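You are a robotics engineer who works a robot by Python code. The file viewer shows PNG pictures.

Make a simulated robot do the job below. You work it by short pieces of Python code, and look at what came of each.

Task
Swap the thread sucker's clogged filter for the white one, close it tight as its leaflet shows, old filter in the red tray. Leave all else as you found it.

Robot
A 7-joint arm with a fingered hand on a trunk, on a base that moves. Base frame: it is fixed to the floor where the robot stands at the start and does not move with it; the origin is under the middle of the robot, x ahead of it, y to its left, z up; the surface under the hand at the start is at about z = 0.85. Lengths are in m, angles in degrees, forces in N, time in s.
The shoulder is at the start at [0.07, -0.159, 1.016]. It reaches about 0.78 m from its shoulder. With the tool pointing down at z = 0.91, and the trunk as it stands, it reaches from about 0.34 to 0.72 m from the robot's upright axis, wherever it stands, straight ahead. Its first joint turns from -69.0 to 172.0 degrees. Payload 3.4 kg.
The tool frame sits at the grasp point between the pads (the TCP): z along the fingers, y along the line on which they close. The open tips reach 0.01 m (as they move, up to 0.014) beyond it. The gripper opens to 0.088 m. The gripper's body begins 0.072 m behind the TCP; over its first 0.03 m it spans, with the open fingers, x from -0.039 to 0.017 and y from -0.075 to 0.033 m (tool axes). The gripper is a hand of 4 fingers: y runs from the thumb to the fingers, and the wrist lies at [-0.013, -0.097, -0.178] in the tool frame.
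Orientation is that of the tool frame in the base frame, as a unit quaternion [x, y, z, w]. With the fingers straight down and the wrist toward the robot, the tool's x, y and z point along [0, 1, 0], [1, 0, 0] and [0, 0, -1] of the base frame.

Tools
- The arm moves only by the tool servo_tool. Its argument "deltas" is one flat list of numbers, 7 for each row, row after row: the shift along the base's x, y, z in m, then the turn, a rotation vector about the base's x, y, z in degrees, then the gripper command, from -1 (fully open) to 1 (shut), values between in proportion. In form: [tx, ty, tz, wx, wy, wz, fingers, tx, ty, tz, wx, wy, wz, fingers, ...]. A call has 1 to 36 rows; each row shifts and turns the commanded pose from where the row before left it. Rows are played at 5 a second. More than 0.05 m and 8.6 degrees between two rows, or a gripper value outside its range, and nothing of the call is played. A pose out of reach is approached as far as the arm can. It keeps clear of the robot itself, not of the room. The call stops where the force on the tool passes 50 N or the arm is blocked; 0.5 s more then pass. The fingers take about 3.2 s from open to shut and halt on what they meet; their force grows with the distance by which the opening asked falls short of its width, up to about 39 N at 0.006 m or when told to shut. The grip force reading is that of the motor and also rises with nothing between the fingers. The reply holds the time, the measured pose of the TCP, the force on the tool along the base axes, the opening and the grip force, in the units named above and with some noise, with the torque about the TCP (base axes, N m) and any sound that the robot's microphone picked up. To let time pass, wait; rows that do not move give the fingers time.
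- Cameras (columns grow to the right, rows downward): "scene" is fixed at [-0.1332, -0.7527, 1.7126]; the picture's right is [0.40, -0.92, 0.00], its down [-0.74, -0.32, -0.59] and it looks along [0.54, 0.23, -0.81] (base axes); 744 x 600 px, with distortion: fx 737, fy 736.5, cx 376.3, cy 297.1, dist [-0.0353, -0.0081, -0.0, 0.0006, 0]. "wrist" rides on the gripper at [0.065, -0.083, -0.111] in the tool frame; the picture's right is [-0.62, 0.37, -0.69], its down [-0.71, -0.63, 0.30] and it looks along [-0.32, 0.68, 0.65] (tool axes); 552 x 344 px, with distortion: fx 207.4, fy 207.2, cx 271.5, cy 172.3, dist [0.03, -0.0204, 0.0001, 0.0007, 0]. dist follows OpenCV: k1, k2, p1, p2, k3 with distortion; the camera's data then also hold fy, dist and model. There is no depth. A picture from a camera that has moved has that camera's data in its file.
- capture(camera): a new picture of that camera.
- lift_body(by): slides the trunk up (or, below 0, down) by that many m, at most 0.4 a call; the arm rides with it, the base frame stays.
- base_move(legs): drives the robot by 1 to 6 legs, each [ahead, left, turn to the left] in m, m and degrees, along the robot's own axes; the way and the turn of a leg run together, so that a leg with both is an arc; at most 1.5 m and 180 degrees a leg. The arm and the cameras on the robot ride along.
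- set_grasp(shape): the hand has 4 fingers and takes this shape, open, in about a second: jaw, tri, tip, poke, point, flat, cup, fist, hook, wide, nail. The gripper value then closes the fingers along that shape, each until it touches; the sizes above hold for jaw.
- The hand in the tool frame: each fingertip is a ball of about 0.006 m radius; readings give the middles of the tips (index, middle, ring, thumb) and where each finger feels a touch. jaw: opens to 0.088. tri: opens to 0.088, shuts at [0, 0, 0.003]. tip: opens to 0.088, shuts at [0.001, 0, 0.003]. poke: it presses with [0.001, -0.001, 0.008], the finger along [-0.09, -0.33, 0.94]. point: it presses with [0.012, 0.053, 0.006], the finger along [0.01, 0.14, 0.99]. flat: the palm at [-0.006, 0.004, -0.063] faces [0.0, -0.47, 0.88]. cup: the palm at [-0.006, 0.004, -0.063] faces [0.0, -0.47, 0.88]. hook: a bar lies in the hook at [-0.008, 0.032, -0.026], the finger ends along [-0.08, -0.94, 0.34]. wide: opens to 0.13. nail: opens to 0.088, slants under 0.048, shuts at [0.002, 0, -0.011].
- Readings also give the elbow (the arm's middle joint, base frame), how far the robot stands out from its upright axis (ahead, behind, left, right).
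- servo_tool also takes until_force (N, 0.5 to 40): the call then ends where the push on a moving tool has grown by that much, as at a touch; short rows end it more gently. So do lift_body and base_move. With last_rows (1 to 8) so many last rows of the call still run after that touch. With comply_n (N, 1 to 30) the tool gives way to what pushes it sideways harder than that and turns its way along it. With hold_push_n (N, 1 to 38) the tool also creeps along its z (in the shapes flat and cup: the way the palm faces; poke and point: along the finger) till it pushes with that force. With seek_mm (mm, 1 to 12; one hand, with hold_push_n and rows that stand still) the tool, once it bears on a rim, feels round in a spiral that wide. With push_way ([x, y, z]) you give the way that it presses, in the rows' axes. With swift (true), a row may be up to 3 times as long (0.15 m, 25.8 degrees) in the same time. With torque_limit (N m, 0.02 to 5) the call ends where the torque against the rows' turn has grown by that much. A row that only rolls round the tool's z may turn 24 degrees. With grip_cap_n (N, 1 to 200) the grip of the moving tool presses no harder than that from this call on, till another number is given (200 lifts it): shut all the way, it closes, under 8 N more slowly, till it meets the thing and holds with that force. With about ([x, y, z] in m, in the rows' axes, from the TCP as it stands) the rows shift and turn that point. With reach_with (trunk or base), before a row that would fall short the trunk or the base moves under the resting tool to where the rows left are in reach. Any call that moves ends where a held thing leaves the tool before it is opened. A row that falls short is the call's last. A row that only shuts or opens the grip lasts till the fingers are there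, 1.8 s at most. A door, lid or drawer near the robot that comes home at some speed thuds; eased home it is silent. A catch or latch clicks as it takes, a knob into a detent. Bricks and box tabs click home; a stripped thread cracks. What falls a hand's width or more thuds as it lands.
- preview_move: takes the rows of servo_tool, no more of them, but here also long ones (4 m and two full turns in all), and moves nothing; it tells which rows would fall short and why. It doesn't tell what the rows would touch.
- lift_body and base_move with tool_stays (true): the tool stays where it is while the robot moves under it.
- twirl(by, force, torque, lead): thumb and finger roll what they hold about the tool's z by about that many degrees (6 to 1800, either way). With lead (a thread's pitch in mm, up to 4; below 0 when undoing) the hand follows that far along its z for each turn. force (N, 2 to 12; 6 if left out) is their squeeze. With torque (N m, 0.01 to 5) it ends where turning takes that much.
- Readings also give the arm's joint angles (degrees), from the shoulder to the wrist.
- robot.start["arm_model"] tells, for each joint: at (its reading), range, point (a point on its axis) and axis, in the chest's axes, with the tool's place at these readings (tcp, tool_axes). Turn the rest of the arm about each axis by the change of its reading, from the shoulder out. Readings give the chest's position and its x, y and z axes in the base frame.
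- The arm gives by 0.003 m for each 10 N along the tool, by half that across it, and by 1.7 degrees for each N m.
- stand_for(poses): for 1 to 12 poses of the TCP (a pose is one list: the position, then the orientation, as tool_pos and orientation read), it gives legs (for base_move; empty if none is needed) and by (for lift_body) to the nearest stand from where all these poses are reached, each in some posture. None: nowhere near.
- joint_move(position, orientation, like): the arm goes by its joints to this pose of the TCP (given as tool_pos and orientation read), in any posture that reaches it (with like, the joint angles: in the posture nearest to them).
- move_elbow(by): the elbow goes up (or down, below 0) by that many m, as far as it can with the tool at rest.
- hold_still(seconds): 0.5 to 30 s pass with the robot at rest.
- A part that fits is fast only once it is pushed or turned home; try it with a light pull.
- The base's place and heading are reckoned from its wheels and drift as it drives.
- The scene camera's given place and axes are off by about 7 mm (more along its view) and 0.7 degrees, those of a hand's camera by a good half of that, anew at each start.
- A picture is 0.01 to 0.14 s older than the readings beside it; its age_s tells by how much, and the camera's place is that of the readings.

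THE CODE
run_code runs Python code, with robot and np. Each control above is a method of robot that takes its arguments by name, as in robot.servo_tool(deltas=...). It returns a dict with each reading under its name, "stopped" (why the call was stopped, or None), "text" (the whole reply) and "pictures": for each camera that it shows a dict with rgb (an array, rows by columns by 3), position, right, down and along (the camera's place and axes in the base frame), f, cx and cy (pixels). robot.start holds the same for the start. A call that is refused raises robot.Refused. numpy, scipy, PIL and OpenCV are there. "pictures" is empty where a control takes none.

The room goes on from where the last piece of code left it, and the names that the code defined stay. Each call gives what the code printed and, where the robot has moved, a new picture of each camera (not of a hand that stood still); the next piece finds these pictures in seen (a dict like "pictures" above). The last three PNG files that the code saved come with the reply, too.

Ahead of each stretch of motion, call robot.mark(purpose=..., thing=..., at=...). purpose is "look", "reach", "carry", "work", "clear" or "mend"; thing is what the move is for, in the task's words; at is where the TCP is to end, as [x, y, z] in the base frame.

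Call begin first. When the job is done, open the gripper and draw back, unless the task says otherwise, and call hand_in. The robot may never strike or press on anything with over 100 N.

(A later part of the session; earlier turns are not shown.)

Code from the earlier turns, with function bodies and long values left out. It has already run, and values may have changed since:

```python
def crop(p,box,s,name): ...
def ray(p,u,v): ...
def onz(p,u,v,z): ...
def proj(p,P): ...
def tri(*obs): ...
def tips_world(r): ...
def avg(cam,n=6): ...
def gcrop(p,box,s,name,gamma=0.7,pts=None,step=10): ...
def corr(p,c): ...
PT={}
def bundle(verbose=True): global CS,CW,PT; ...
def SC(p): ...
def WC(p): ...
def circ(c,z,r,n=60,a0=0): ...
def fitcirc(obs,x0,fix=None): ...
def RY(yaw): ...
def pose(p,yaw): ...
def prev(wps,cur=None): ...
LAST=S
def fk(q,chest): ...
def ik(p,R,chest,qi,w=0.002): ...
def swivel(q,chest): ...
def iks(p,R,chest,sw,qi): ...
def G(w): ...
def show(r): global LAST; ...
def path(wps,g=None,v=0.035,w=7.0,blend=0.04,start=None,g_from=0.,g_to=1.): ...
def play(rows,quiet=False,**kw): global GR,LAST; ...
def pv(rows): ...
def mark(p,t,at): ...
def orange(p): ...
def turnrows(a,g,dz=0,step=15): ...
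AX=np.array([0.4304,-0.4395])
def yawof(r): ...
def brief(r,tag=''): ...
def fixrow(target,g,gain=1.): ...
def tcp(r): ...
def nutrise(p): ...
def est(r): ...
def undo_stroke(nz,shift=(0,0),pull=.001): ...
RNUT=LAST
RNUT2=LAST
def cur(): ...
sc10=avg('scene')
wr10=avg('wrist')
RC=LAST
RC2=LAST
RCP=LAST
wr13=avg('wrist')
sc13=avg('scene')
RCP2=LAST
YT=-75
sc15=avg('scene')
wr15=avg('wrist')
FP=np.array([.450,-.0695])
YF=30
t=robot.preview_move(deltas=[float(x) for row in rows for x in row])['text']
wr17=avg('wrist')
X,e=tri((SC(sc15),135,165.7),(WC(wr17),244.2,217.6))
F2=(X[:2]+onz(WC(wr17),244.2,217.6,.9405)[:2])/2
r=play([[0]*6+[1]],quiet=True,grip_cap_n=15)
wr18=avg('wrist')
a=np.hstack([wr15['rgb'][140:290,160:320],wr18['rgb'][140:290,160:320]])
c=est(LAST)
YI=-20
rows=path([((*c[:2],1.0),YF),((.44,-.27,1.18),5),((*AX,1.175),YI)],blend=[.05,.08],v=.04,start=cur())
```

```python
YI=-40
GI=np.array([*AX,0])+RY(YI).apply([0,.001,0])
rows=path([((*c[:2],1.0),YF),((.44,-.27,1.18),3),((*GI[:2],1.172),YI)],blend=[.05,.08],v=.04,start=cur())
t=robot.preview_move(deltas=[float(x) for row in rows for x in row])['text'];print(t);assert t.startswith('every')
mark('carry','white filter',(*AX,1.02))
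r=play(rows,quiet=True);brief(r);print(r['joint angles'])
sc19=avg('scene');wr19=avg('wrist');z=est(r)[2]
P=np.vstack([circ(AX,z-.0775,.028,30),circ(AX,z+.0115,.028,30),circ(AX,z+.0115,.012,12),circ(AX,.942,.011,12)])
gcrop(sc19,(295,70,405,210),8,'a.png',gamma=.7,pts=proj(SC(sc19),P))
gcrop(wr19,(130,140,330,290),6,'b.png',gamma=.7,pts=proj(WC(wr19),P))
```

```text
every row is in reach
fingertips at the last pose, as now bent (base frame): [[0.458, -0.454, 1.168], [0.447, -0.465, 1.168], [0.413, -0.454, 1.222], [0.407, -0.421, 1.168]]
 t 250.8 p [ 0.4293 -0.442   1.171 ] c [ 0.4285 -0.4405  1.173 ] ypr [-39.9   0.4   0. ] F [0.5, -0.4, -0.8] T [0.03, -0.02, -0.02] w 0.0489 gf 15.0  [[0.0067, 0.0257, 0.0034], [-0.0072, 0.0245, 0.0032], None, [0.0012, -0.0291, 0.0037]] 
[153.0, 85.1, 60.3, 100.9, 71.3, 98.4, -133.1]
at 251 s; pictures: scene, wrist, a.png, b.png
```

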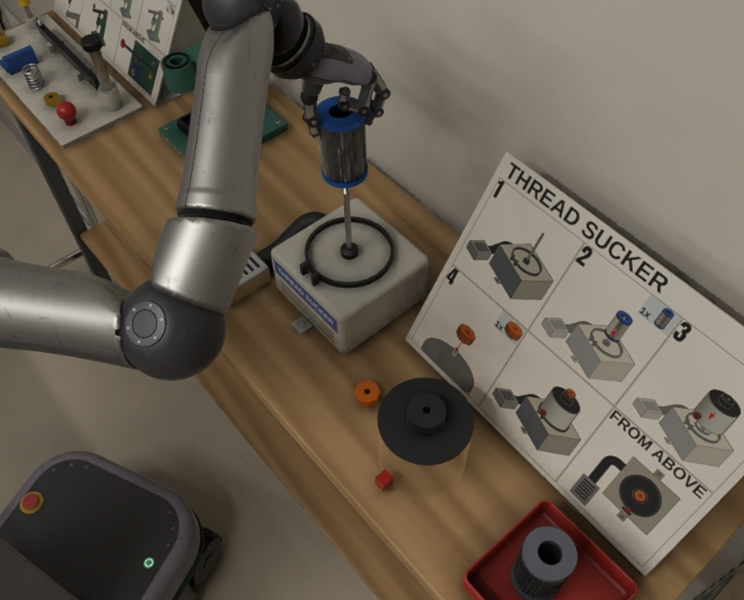

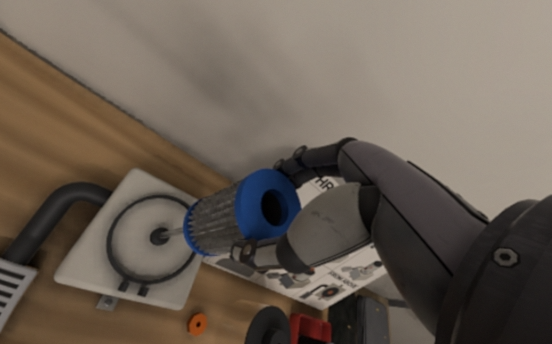

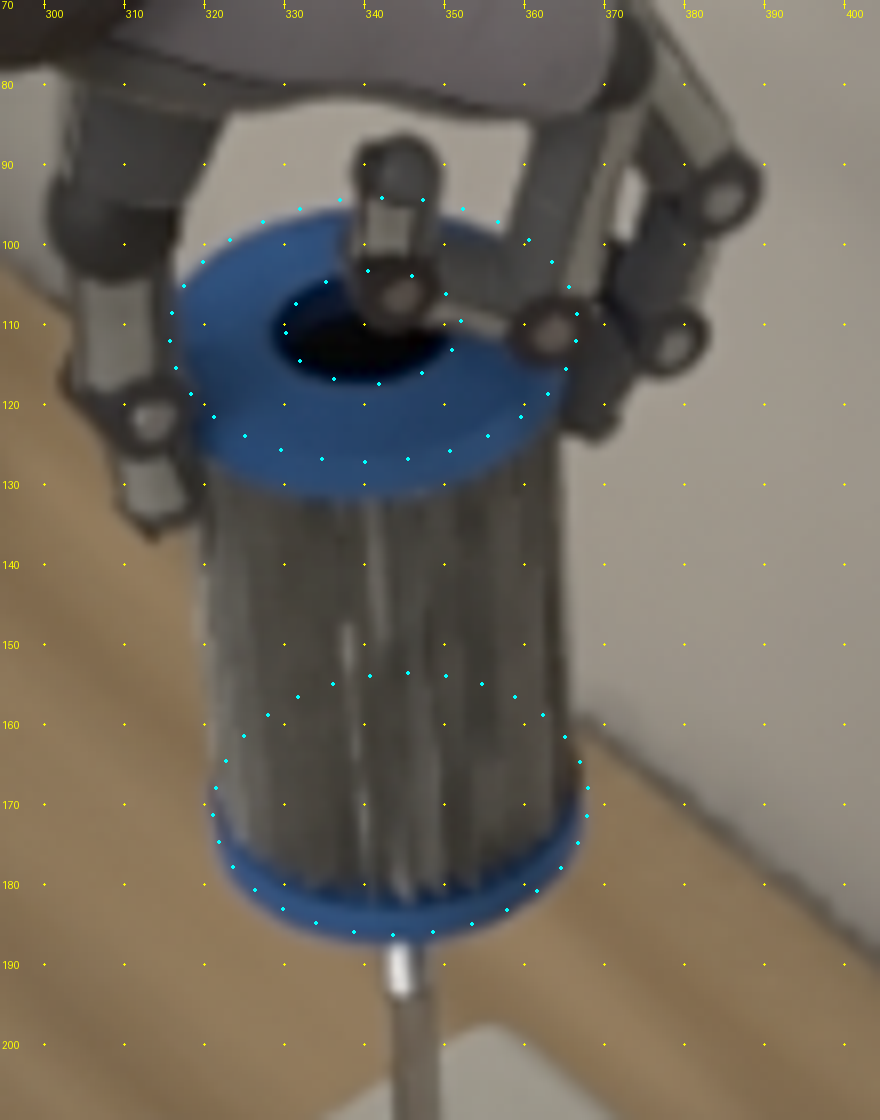

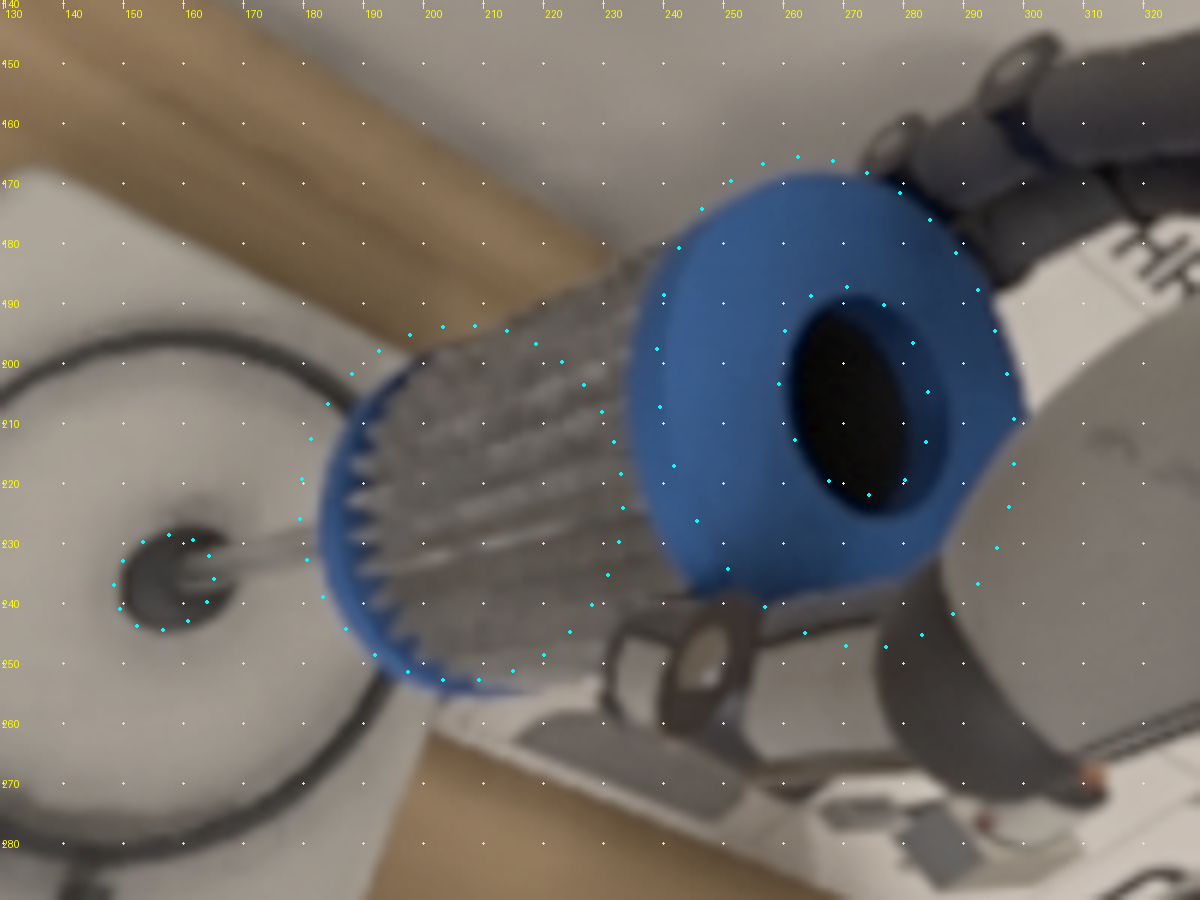

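```python
print(LAST['elbow'])
print(tri((SC(sc19),339.5,110.5),(WC(wr19),275,206.5)))
print(fitcirc([(SC(sc19),[(320.5,171),(367.3,171),(343.5,187.5),(325,180.5),(361,181.7)]),(WC(wr19),[(182.6,228),(210,255.3),(190,248.3),(188,207.5),(198,198.5)])],[*AX,1.095,.028]))
pv([[0,0,-.155,0,0,0,1]])
chn=np.array(LAST['chest position']);print(fk(LAST['joint angles'],chn)[2],swivel(LAST['joint angles'],chn))
```

```text
[0.1039, -0.4363, 1.1924]
(array([ 0.428 , -0.4391,  1.1856]), [0.0005, 0.0005])
(array([ 0.4275, -0.4405,  1.096 ,  0.0277]), np.float64(0.84))
every row is in reach
fingertips at the last pose, as now bent (base frame): [[0.458, -0.454, 1.013], [0.447, -0.465, 1.013], [0.415, -0.455, 1.071], [0.407, -0.421, 1.013]]
[[ 0.0701 -0.0916  1.1565]
 [ 0.0701 -0.1583  1.1566]
 [ 0.0734 -0.2419  1.1631]
 [ 0.1049 -0.4348  1.1938]
 [ 0.1863 -0.4378  1.2477]
 [ 0.3478 -0.3858  1.3513]
 [ 0.3731 -0.4069  1.3072]] 108.35143794895674
at 251 s; pictures: scene, wrist
```

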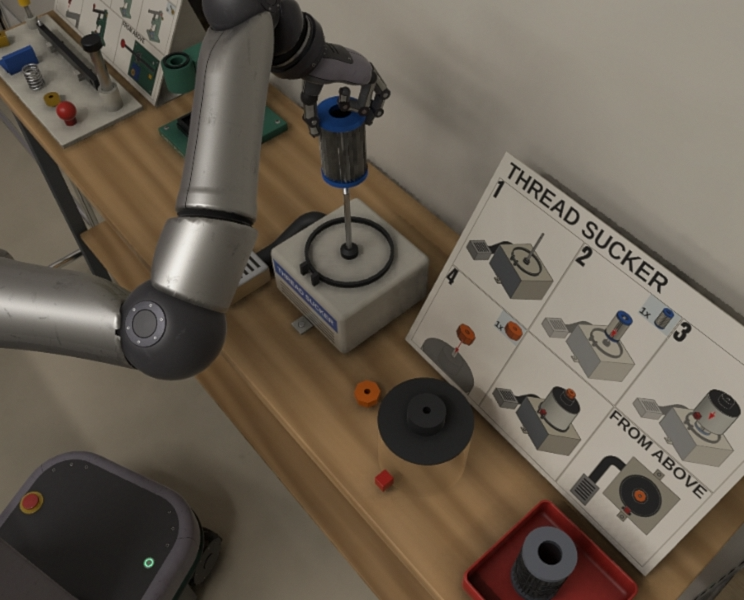

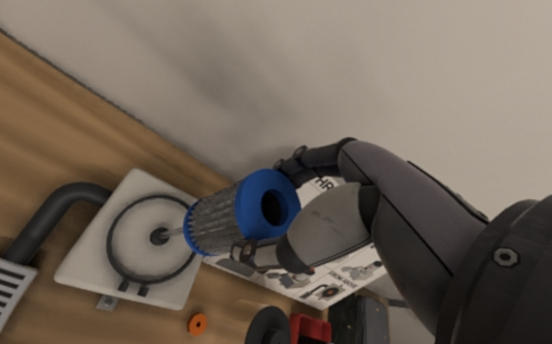

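```python
rows=[[.0018,.0004,-.005,0,0,0,1],[.001,.0002,-.010,0,0,0,1]]+[[0,0,-z,0,0,0,1] for z in (.015,.02,.02,.02,.02,.013,.007)]
r=play(rows,quiet=True);brief(r);print(r['joint angles'])
assert not r['stopped'] and np.linalg.norm(r['force'])<4
r=play([[0,0,-.003,0,0,0,1]]*11,quiet=True,until_force=6);brief(r);print(r['text'])
sc20=avg('scene');wr20=avg('wrist')
P=np.vstack([circ(AX,.942,.028,30),circ(AX,1.0305,.028,30),circ(AX,1.0305,.012,12)])
gcrop(sc20,(295,160,405,290),8,'a.png',gamma=.7,pts=proj(SC(sc20),P))
gcrop(wr20,(130,140,330,310),6,'b.png',gamma=.7,pts=proj(WC(wr20),P))
```

```text
t 253.2 p [ 0.4332 -0.4414  1.042 ] c [ 0.4332 -0.4405  1.0428] ypr [-40.1   0.2   0.1] F [-0.1, -0.6, 0.7] T [-0.01, -0.01, -0.01] w 0.0458 gf 14.6  [[0.0069, 0.0264, 0.0038], [-0.0072, 0.0252, 0.0028], None, [0.0024, -0.029, 0.0017]] 
[144.9, 97.6, 51.5, 111.9, 60.0, 85.7, -126.8]
 t 255.8 p [ 0.4324 -0.442   1.0174] c [ 0.432  -0.4414  1.0167] ypr [-40.1   0.3   0.1] F [-1.6, -0.4, 0.9] T [0.05, 0.04, 0.0] w 0.046 gf 14.9 stopped in row 11: the force on the tool changed by as much as was asked; the commanded pose now lies on the row's line, as far along as the tool got [[0.0059, 0.0249, 0.0029], [-0.0078, 0.0246, 0.0028], None, [0.0002, -0.0293, 0.002]] 
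time: 255.8
tool_pos: [0.4324, -0.442, 1.0174]
orientation: [0.907, 0.422, 0.0, -0.003]
force: [-1.6, -0.4, 0.9]
wrist_torque: [0.05, 0.04, 0.0]
width: 0.046
finger_force: 14.9
shape: tri
fingertips: [[0.0072, 0.028, 0.0034], [-0.0076, 0.028, 0.0034], [-0.0211, -0.0026, -0.0547], [-0.0012, -0.0325, 0.0024]]
touch: [[0.0059, 0.0249, 0.0029], [-0.0078, 0.0246, 0.0028], -, [0.0002, -0.0293, 0.002]]
joint angles: [143.0, 99.1, 49.5, 112.6, 57.7, 82.5, -125.7]
elbow: [0.0717, -0.4367, 1.1266]
joints allow a turn about the tool's z of: [270.0, -30.0]
trunk travel left (down, up): [-0.779, 0.061]
robot x, y, heading: [0.0032, -0.0007, 0.0]
stands out: [0.479, 0.225, 0.227, 0.501]
chest position: [0.0006, -0.0013, 1.1567]
chest axes: [[1.0, 0.0, 0.0005], [0.0, 1.0, 0.0016], [-0.0005, -0.0016, 1.0]]
stopped in row 11: the force on the tool changed by as much as was asked; the commanded pose now lies on the row's line, as far along as the tool got
at 256 s; pictures: scene, wrist, a.png, b.png
```

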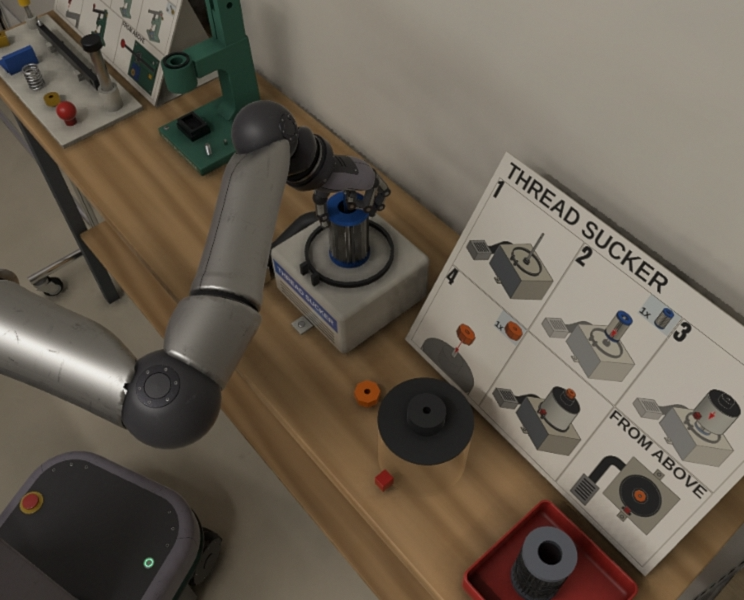

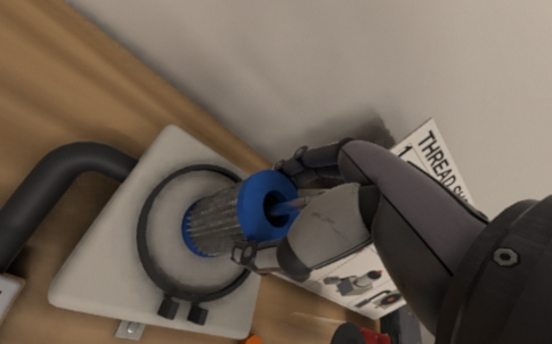

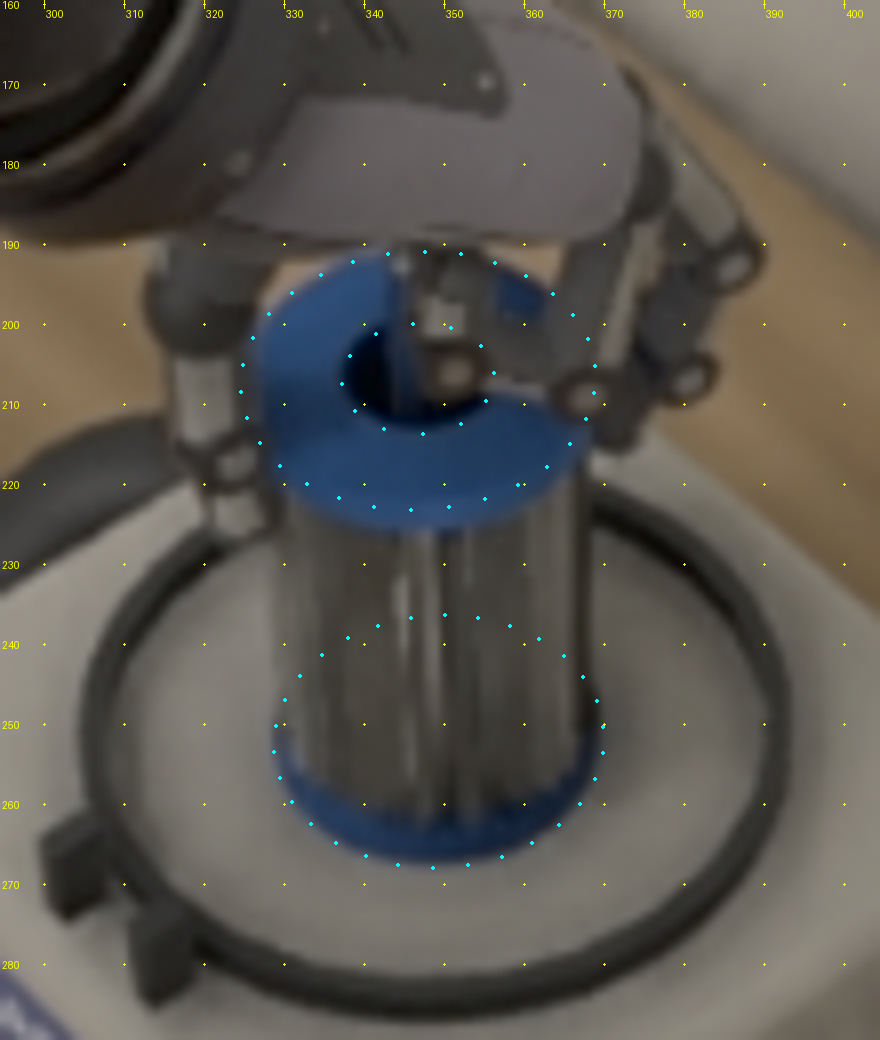

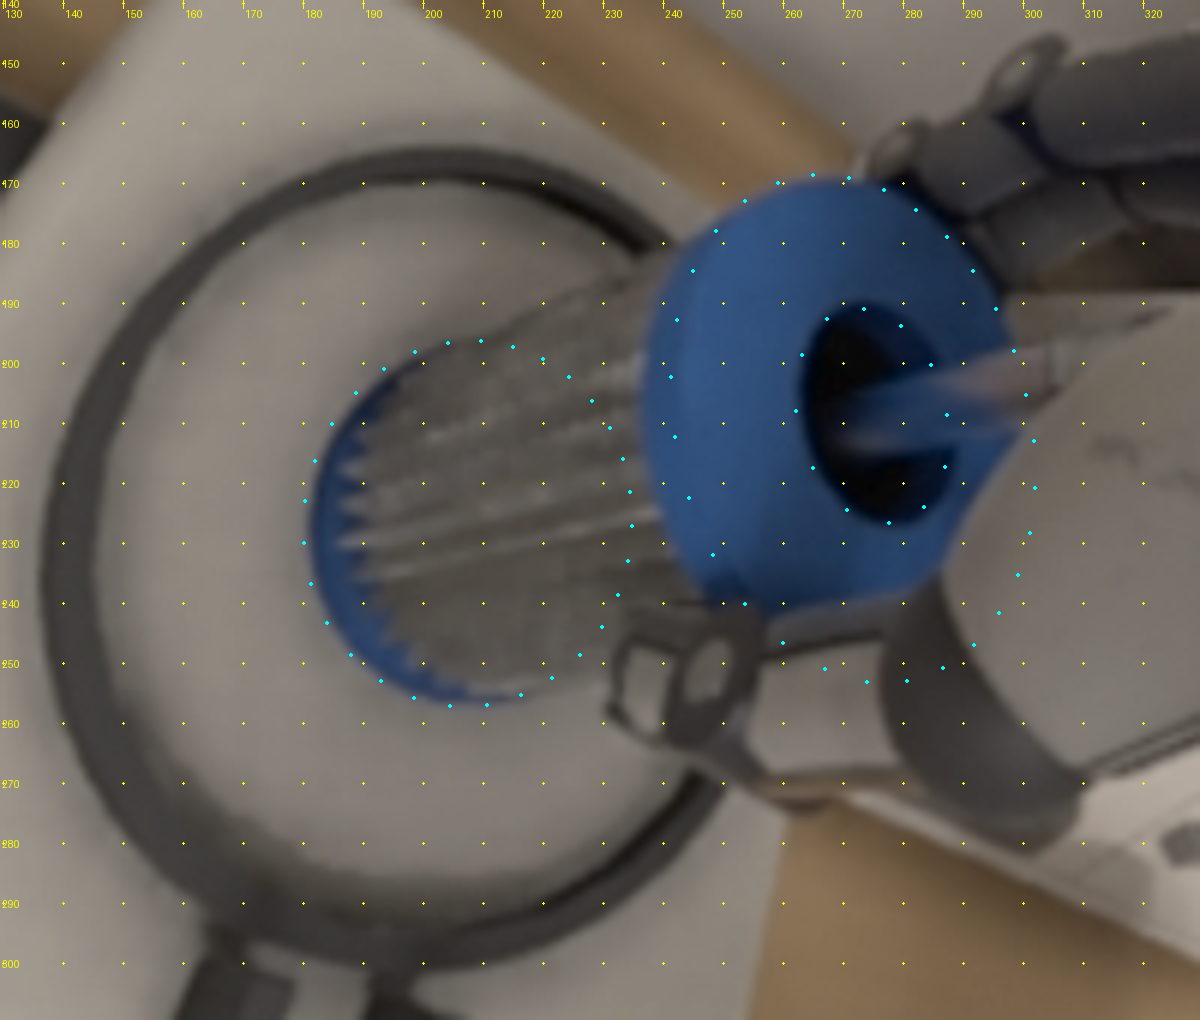

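```python
c=est(LAST)
CG=(est(RCP)+est(RCP2))/2;NG=(est(RNUT)+est(RNUT2))/2;print(CG,NG,est(RC),est(RC2))
for yc in (-43.7,-70,-20):
    rows=path([((*c[:2],1.135),YI),((*CG[:2],1.07),yc),((*CG[:2],.96),yc)],g=G(.064),blend=[.04,.07],start=cur())
    print(yc,len(rows));pv(rows)
    prev([((*c[:2],1.135),YI),((*CG[:2],1.07),yc),((*CG[:2],.96),yc),((*CG[:2],1.15),yc),((*AX,1.21),yc),((*AX,1.05),yc),((*AX,1.11),yc),((*NG[:2],1.05),-43),((*NG[:2],.865),-43),((*NG[:2],1.05),-43),((*AX,1.11),-43),((*AX,1.08),-43)])
```

```text
[ 0.2345 -0.6293  0.9595] [ 0.3182 -0.5137  0.9031] [ 0.4297 -0.4379  1.0498] [ 0.4299 -0.4358  1.2098]
-43.7 16
every row is in reach
fingertips at the last pose, as now bent (base frame): [[0.261, -0.642, 0.957], [0.251, -0.653, 0.957], [0.22, -0.641, 1.015], [0.211, -0.606, 0.958]]
every row is in reach
fingertips at the last pose, as now bent (base frame): [[0.457, -0.452, 1.076], [0.447, -0.463, 1.077], [0.416, -0.451, 1.135], [0.407, -0.416, 1.078]]
-70 16
every row is in reach
fingertips at the last pose, as now bent (base frame): [[0.252, -0.652, 0.957], [0.238, -0.657, 0.957], [0.215, -0.632, 1.015], [0.224, -0.597, 0.958]]
would fall short: row 5, 6 (row 5: joint 3, 6 at its end (1 is at the shoulder); short by 0.109 m and 0.0 degrees; another posture of the arm reaches the last pose; with reach_with the robot looks for a place from which the rows are in reach)
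fingertips at the last pose, as now bent (base frame): [[0.457, -0.452, 1.076], [0.447, -0.463, 1.077], [0.416, -0.451, 1.135], [0.407, -0.416, 1.078]]
-20 16
would fall short: row 10, 11, 12, 13 (row 10: joint 7 at its end (1 is at the shoulder); short by 0.02 m and 1.0 degrees; another posture of the arm reaches the last pose; with reach_with the robot looks for a place from which the rows are in reach)
fingertips at the last pose, as now bent (base frame): [[0.265, -0.631, 0.957], [0.26, -0.645, 0.957], [0.226, -0.647, 1.015], [0.205, -0.618, 0.958]]
would fall short: row 2, 3, 4, 5 (row 2: joint 7 at its end (1 is at the shoulder); short by 0.094 m and 6.0 degrees; another posture of the arm reaches the last pose; with reach_with the robot looks for a place from which the rows are in reach)
fingertips at the last pose, as now bent (base frame): [[0.457, -0.452, 1.076], [0.447, -0.463, 1.077], [0.416, -0.451, 1.135], [0.407, -0.416, 1.078]]
at 256 s; pictures: scene, wrist
```

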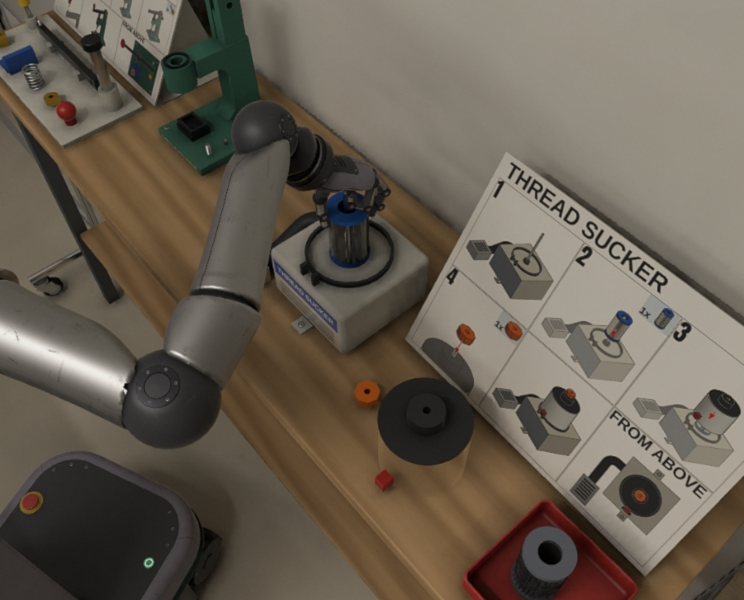

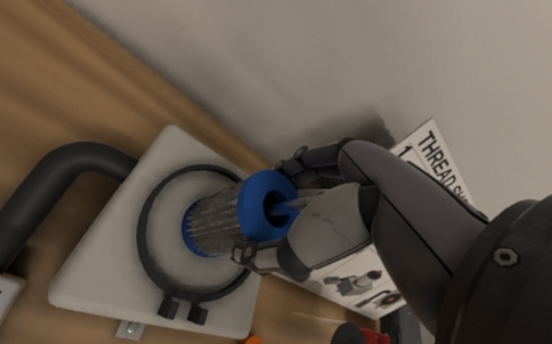

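```python
NG=(2*est(RNUT)+np.array(RNUT2['tool_pos']))/3
YC=-43.7
mark('clear','white filter',(*c[:2],1.11))
r=play([[0]*6+[G(.074)]],quiet=True);brief(r)
mark('reach','cover of the thread sucker',(*CG[:2],.96))
rows=path([((*c[:2],1.14),YI),((*CG[:2],1.07),YC),((*CG[:2],.96),YC)],g=G(.064),blend=[.04,.06],g_from=.4,start=cur())
r=play(rows,quiet=True);brief(r);print(r['joint angles'],r['elbow'])
sc21=avg('scene');wr21=avg('wrist')
a=np.hstack([wr13['rgb'][130:330,140:320],wr21['rgb'][130:330,140:320]]);crop((255*(a/255.)**.6).astype(np.uint8),(0,0,360,200),4,'a.png')
a=np.hstack([sc13['rgb'][170:290,295:405],sc21['rgb'][170:290,295:405]]);crop((255*(a/255.)**.6).astype(np.uint8),(0,0,220,120),6,'b.png')
```

```text
t 257.2 p [ 0.4325 -0.4417  1.0165] c [ 0.4338 -0.4406  1.0177] ypr [-40.1   0.2   0.1] F [-0.74, -0.01, 0.51] T [0.01, 0.01, 0.0] w 0.0744 gf 0.1   
 t 261.6 p [ 0.2344 -0.6288  0.9608] c [ 0.2343 -0.6292  0.9624] ypr [-43.2   0.2  -0.1] F [0.8, 0.0, -0.3] T [0.0, 0.0, 0.05] w 0.0648 gf 0.0   
[128.8, 131.5, 77.9, 97.5, 61.6, 73.7, -172.5] [-0.0557, -0.3873, 1.0498]
at 262 s; pictures: scene, wrist, a.png, b.png
```

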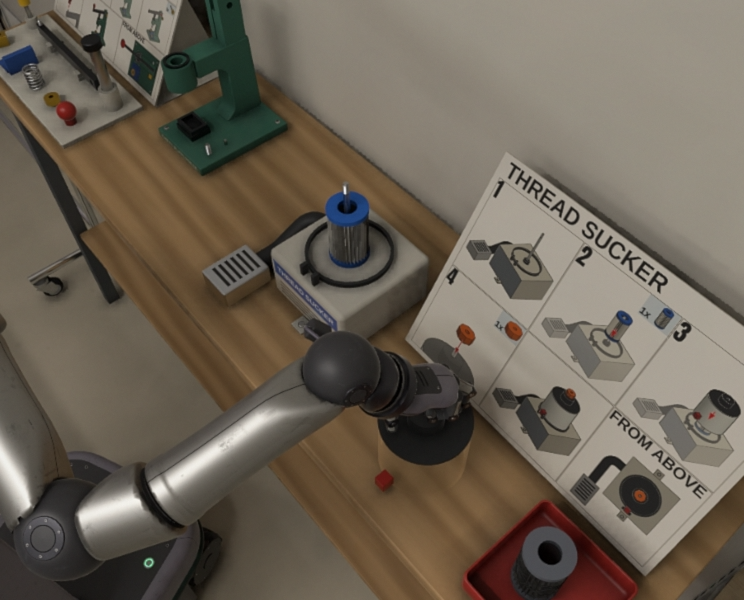

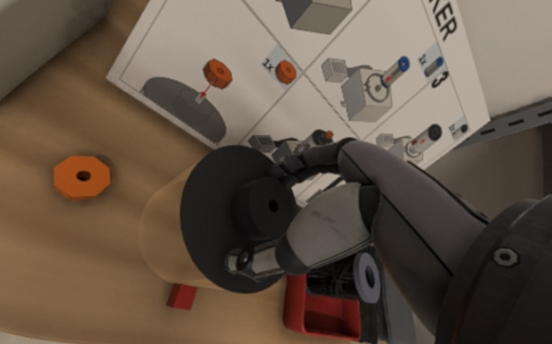

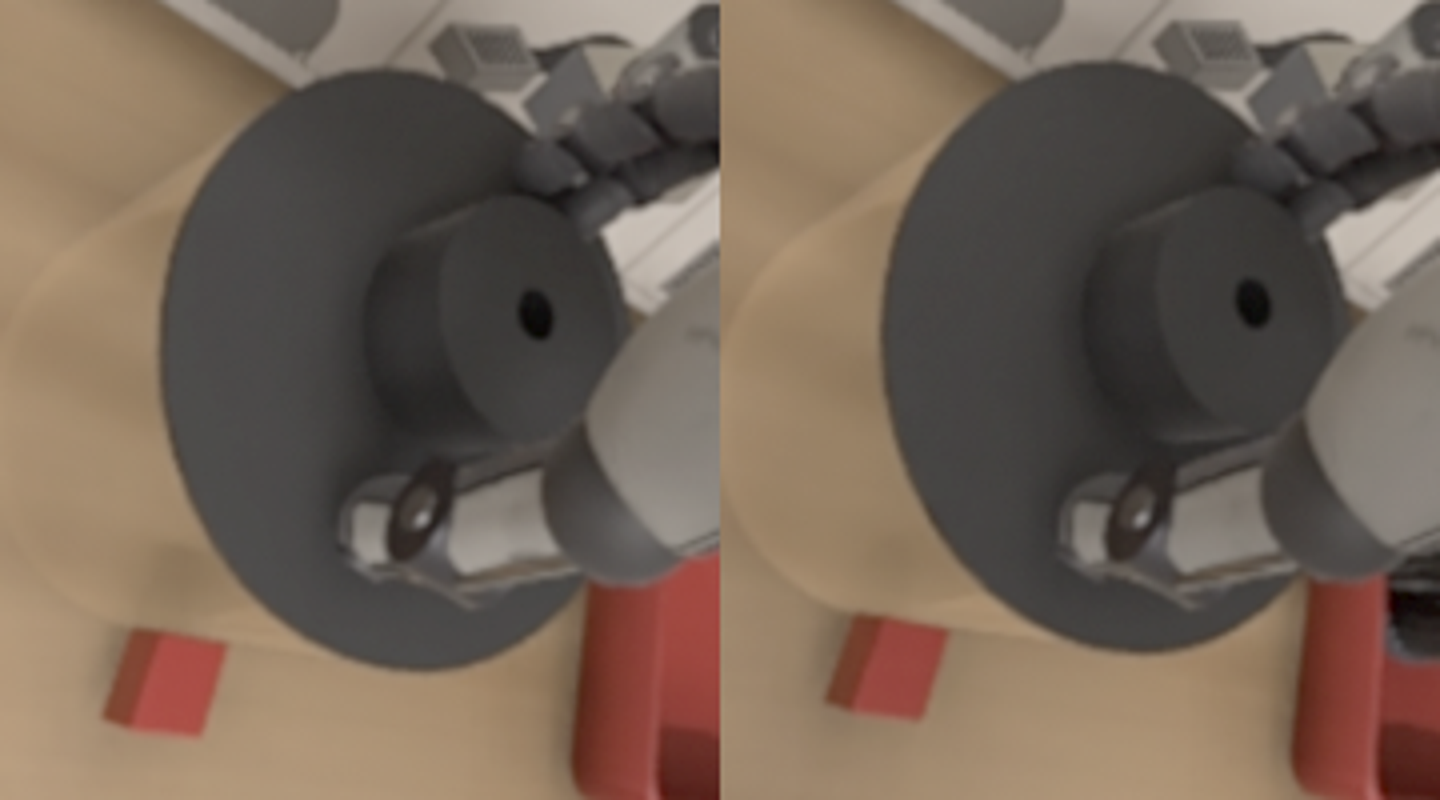

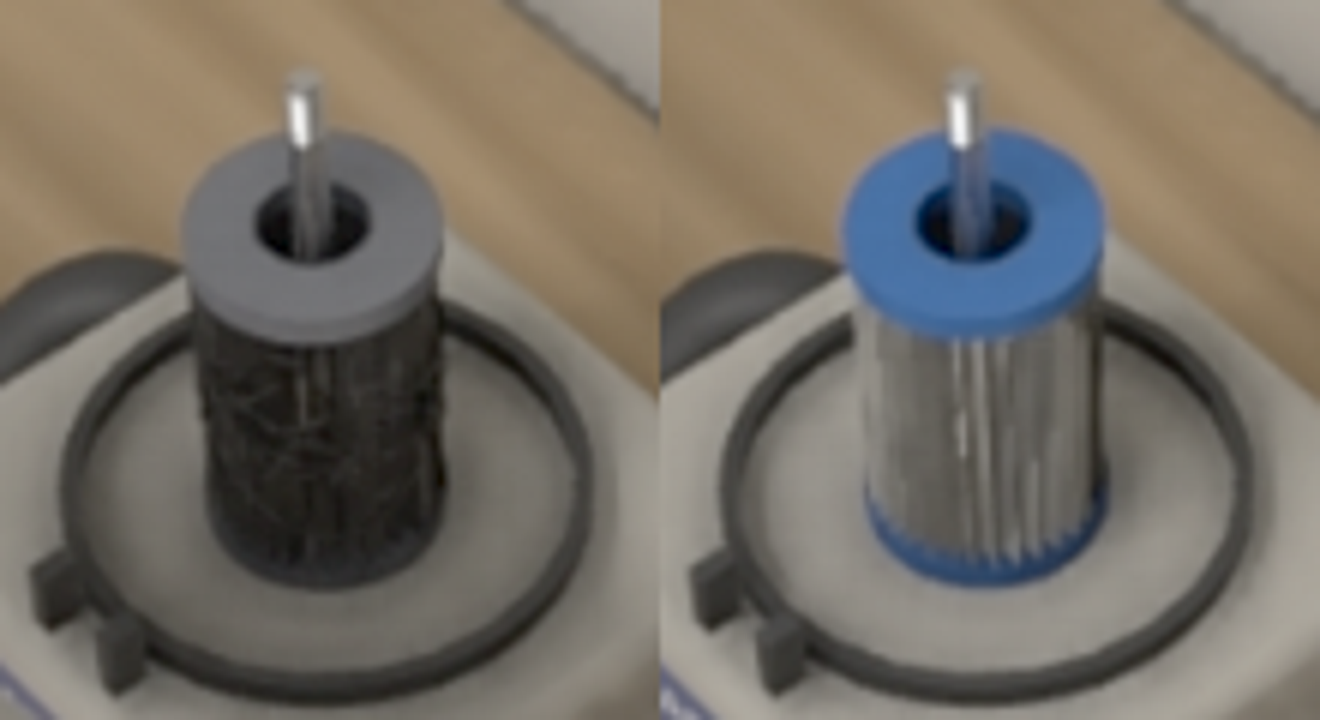

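```python
r=play([[0]*6+[1]],quiet=True,grip_cap_n=20);brief(r)
assert r.get('touch') and sum(t is not None for t in r['touch'])==3
c=est(LAST)
mark('carry','cover of the thread sucker',(*AX,1.052))
GC=np.array([*AX,0])+RY(YC).apply([0,-.002,0])
rows=path([((*c[:2],1.215),YC),((*GC[:2],1.225),YC),((*GC[:2],1.108),YC)],blend=[.12,.025],start=cur())
t=robot.preview_move(deltas=[float(x) for row in rows for x in row])['text'];print(t);assert t.startswith('every')
Pw=c+np.cumsum(np.array(rows)[:,:3],0);print(np.c_[np.linalg.norm(Pw[:,:2]-AX,axis=1),Pw[:,2]-.111].round(3).tolist())
for p in Pw:
    d=np.linalg.norm(p[:2]-AX); assert not(.035<d<.09 and p[2]-.111<1.088)
r=play(rows,quiet=True);brief(r);print(r['joint angles'],r['elbow'])
sc22=avg('scene');wr22=avg('wrist');dz=est(r)[2]-1.052
KEY=PT['red']+[0,0,dz]
P=np.vstack([circ(AX,1.0345+dz,.0558),circ(AX,1.061+dz,.0045,8),[KEY]])
gcrop(sc22,(285,120,405,290),7,'a.png',gamma=.6,pts=proj(SC(sc22),P))
gcrop(wr22,(110,135,310,325),6,'b.png',gamma=.6,pts=proj(WC(wr22),P))
```

```text
t 263.6 p [ 0.2345 -0.6289  0.9606] c [ 0.2343 -0.6293  0.9622] ypr [-43.3   0.2  -0.1] F [0.11, -0.22, 0.15] T [0.02, 0.01, 0.02] w 0.0324 gf 20.1  [[0.0067, 0.0205, 0.0025], [-0.0056, 0.02, 0.0034], None, [-0.0003, -0.022, 0.0033]] 
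every row is in reach
fingertips at the last pose, as now bent (base frame): [[0.453, -0.447, 1.103], [0.441, -0.46, 1.103], [0.412, -0.449, 1.157], [0.411, -0.42, 1.103]]
[[0.273, 0.862], [0.273, 0.885], [0.273, 0.92], [0.273, 0.955], [0.273, 0.989], [0.269, 1.024], [0.257, 1.056], [0.234, 1.083], [0.204, 1.099], [0.17, 1.107], [0.136, 1.109], [0.101, 1.11], [0.066, 1.112], [0.032, 1.113], [0.003, 1.101], [0.002, 1.066], [0.002, 1.032], [0.002, 1.009], [0.002, 0.997]]
 t 268.5 p [ 0.4303 -0.4394  1.1086] c [ 0.4302 -0.4404  1.1096] ypr [-43.7   0.1   0. ] F [-0.6, 0.1, -0.9] T [0.0, -0.01, 0.01] w 0.0326 gf 19.5  [[0.0072, 0.0202, 0.0028], [-0.0053, 0.0191, 0.0031], None, [0.001, -0.0223, 0.0016]] 
[109.0, 91.1, 95.9, 108.4, 65.6, 94.0, -125.3] [0.092, -0.4386, 1.168]
at 268 s; pictures: scene, wrist, a.png, b.png
```

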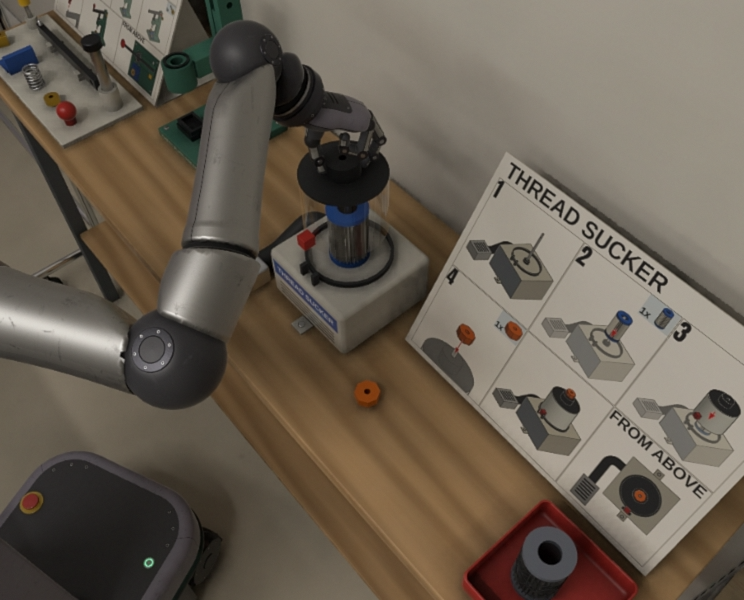

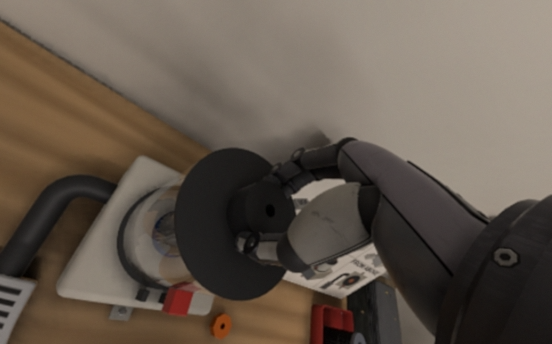

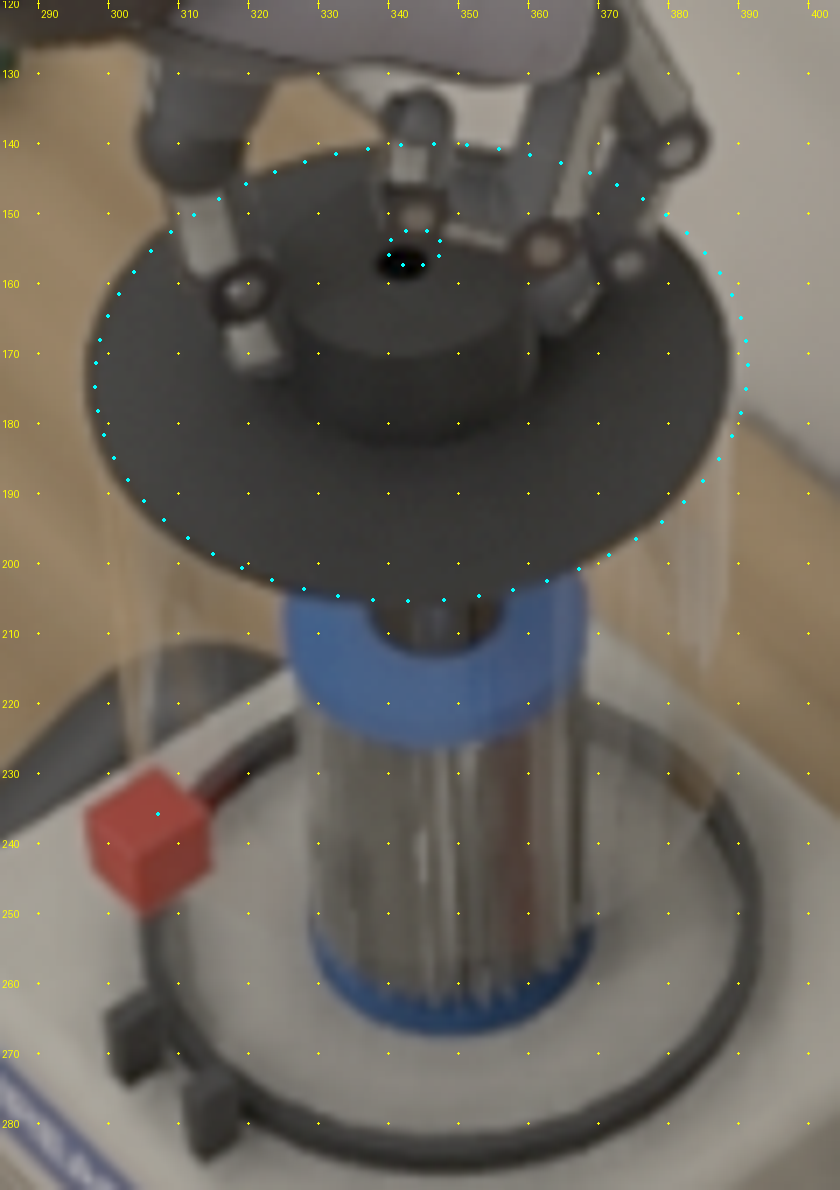

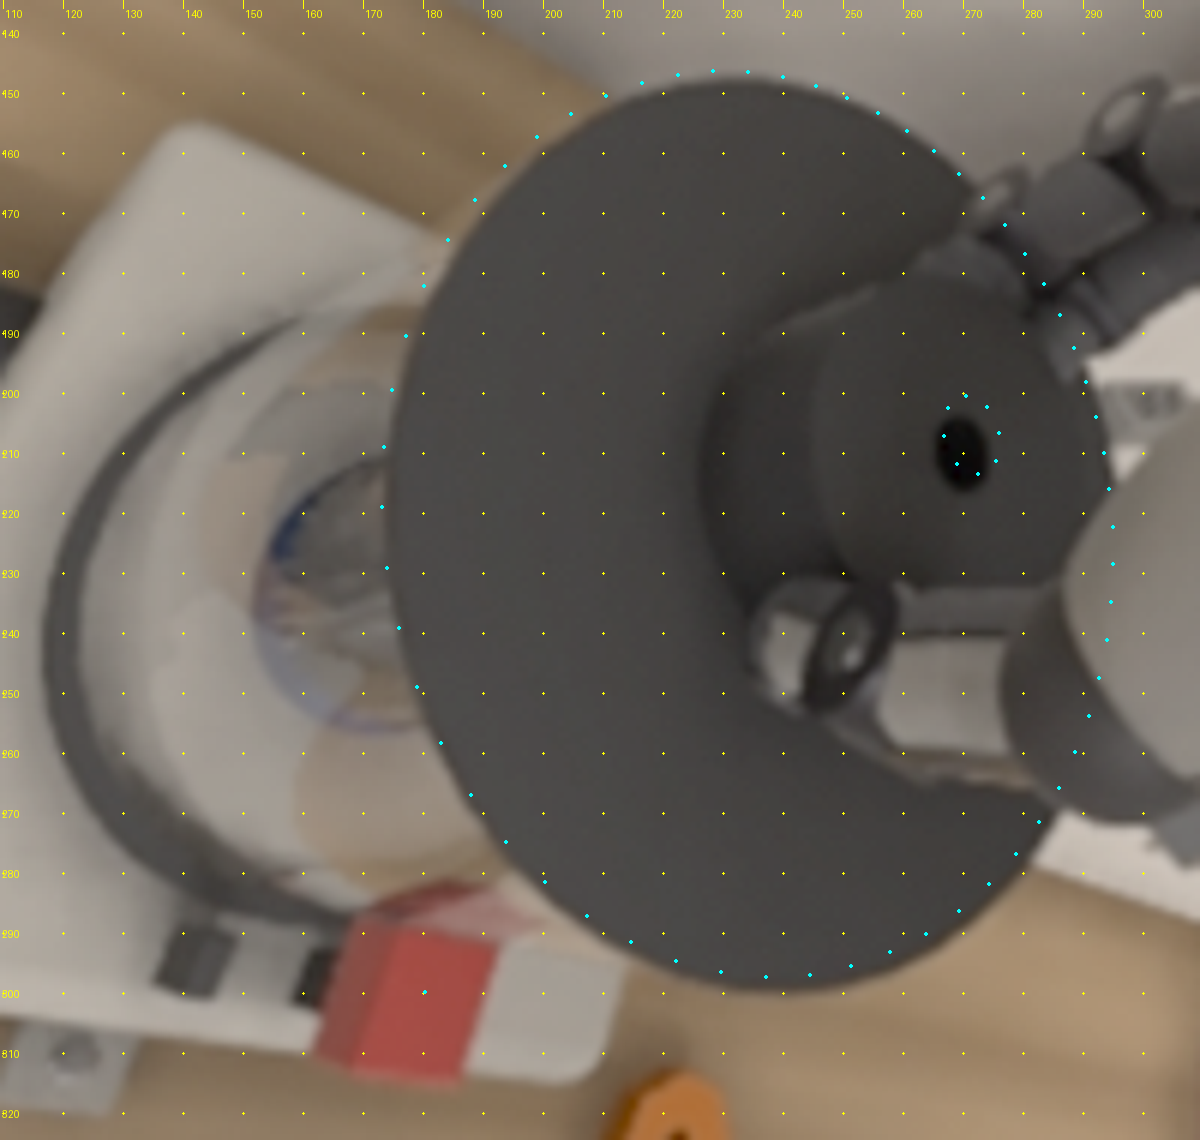

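```python
s22,w22=SC(sc22),WC(wr22)
h=tri((s22,341.8,157.1),(w22,269.6,210.0));k=tri((s22,305.2,235.0),(w22,180.4,302));print(h,k,PT['red'])
l=fitcirc([(s22,[(296.5,172),(388.8,172),(343,205.3),(305,191),(320,201),(370,199),(382,188),(327,142.5),(382,155.5)]),(w22,[(174,219),(231,147.3),(239,299.8),(190,168.5),(190,271),(270,287.5),(260,156.5)])],[*AX,1.09,.056]);print(l)
print('key angle',np.degrees(np.arctan2(*(k[0]-h[0])[1::-1])),np.degrees(np.arctan2(*(PT['red'][:2]-AX)[::-1])))
print('static check',proj(w22,[PT['screw'],PT['t2']]),'seen (122,310),(127.7,320.5)')
print('rod top in scene',onz(s22,345.2,182.7,1.0735))
```

```text
(array([ 0.4282, -0.4383,  1.1165]), [0.0005, 0.0005]) (array([ 0.371 , -0.4117,  1.0255]), [0.0004, 0.0004]) [ 0.3723 -0.413   0.9659]
(array([ 0.4288, -0.4383,  1.0929,  0.0551]), np.float64(1.31))
key angle 155.05992518044678 155.48402672262418
static check [[119.3387 311.5747]
 [125.267  320.9315]] seen (122,310),(127.7,320.5)
rod top in scene [ 0.4298 -0.4396  1.0735]
at 268 s; pictures: none, as the robot has not moved
```

```python
rows=[[.0018,-.0011,-.003,0,0,.3,1]]+[[0,0,-.004,0,0,0,1]]*16
r=play(rows,quiet=True,until_force=6);brief(r);print(r['text'])
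sc23=avg('scene');wr23=avg('wrist')
a=np.hstack([sc10['rgb'][150:295,290:405],sc23['rgb'][150:295,290:405]]);crop((255*(a/255.)**.6).astype(np.uint8),(0,0,230,145),6,'a.png')
a=np.hstack([wr10['rgb'][130:330,120:310],wr23['rgb'][130:330,120:310]]);crop((255*(a/255.)**.6).astype(np.uint8),(0,0,380,200),4,'b.png')
```

```text
t 271.1 p [ 0.4308 -0.4397  1.0757] c [ 0.431  -0.4395  1.0761] ypr [-43.7   0.1   0. ] F [1.5, -0.1, 0.3] T [-0.01, -0.07, -0.01] w 0.0326 gf 20.2 stopped in row 11: the force on the tool changed by as much as was asked; the commanded pose now lies on the row's line, as far along as the tool got [[0.007, 0.0199, 0.0028], [-0.0056, 0.0197, 0.003], None, [0.0014, -0.0219, 0.0021]] 
time: 271.1
tool_pos: [0.4308, -0.4397, 1.0757]
orientation: [0.92, 0.393, 0.0, -0.001]
force: [1.5, -0.1, 0.3]
wrist_torque: [-0.01, -0.07, -0.01]
width: 0.0326
finger_force: 20.2
shape: tri
fingertips: [[0.0084, 0.0237, 0.0031], [-0.0084, 0.0232, 0.0031], [-0.0205, -0.0022, -0.0545], [0.0009, -0.0258, 0.0019]]
touch: [[0.007, 0.0199, 0.0028], [-0.0056, 0.0197, 0.003], -, [0.0014, -0.0219, 0.0021]]
joint angles: [106.9, 93.5, 92.2, 110.9, 63.9, 88.9, -122.9]
elbow: [0.0795, -0.4396, 1.1625]
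joints allow a turn about the tool's z of: [150.0, -40.0]
trunk travel left (down, up): [-0.779, 0.061]
robot x, y, heading: [0.0032, -0.0007, 0.0]
stands out: [0.474, 0.225, 0.227, 0.499]
chest position: [0.0002, -0.0024, 1.1567]
chest axes: [[1.0, 0.0, -0.0003], [0.0, 1.0, 0.0021], [0.0003, -0.0021, 1.0]]
stopped in row 11: the force on the tool changed by as much as was asked; the commanded pose now lies on the row's line, as far along as the tool got
at 271 s; pictures: scene, wrist, a.png, b.png
```

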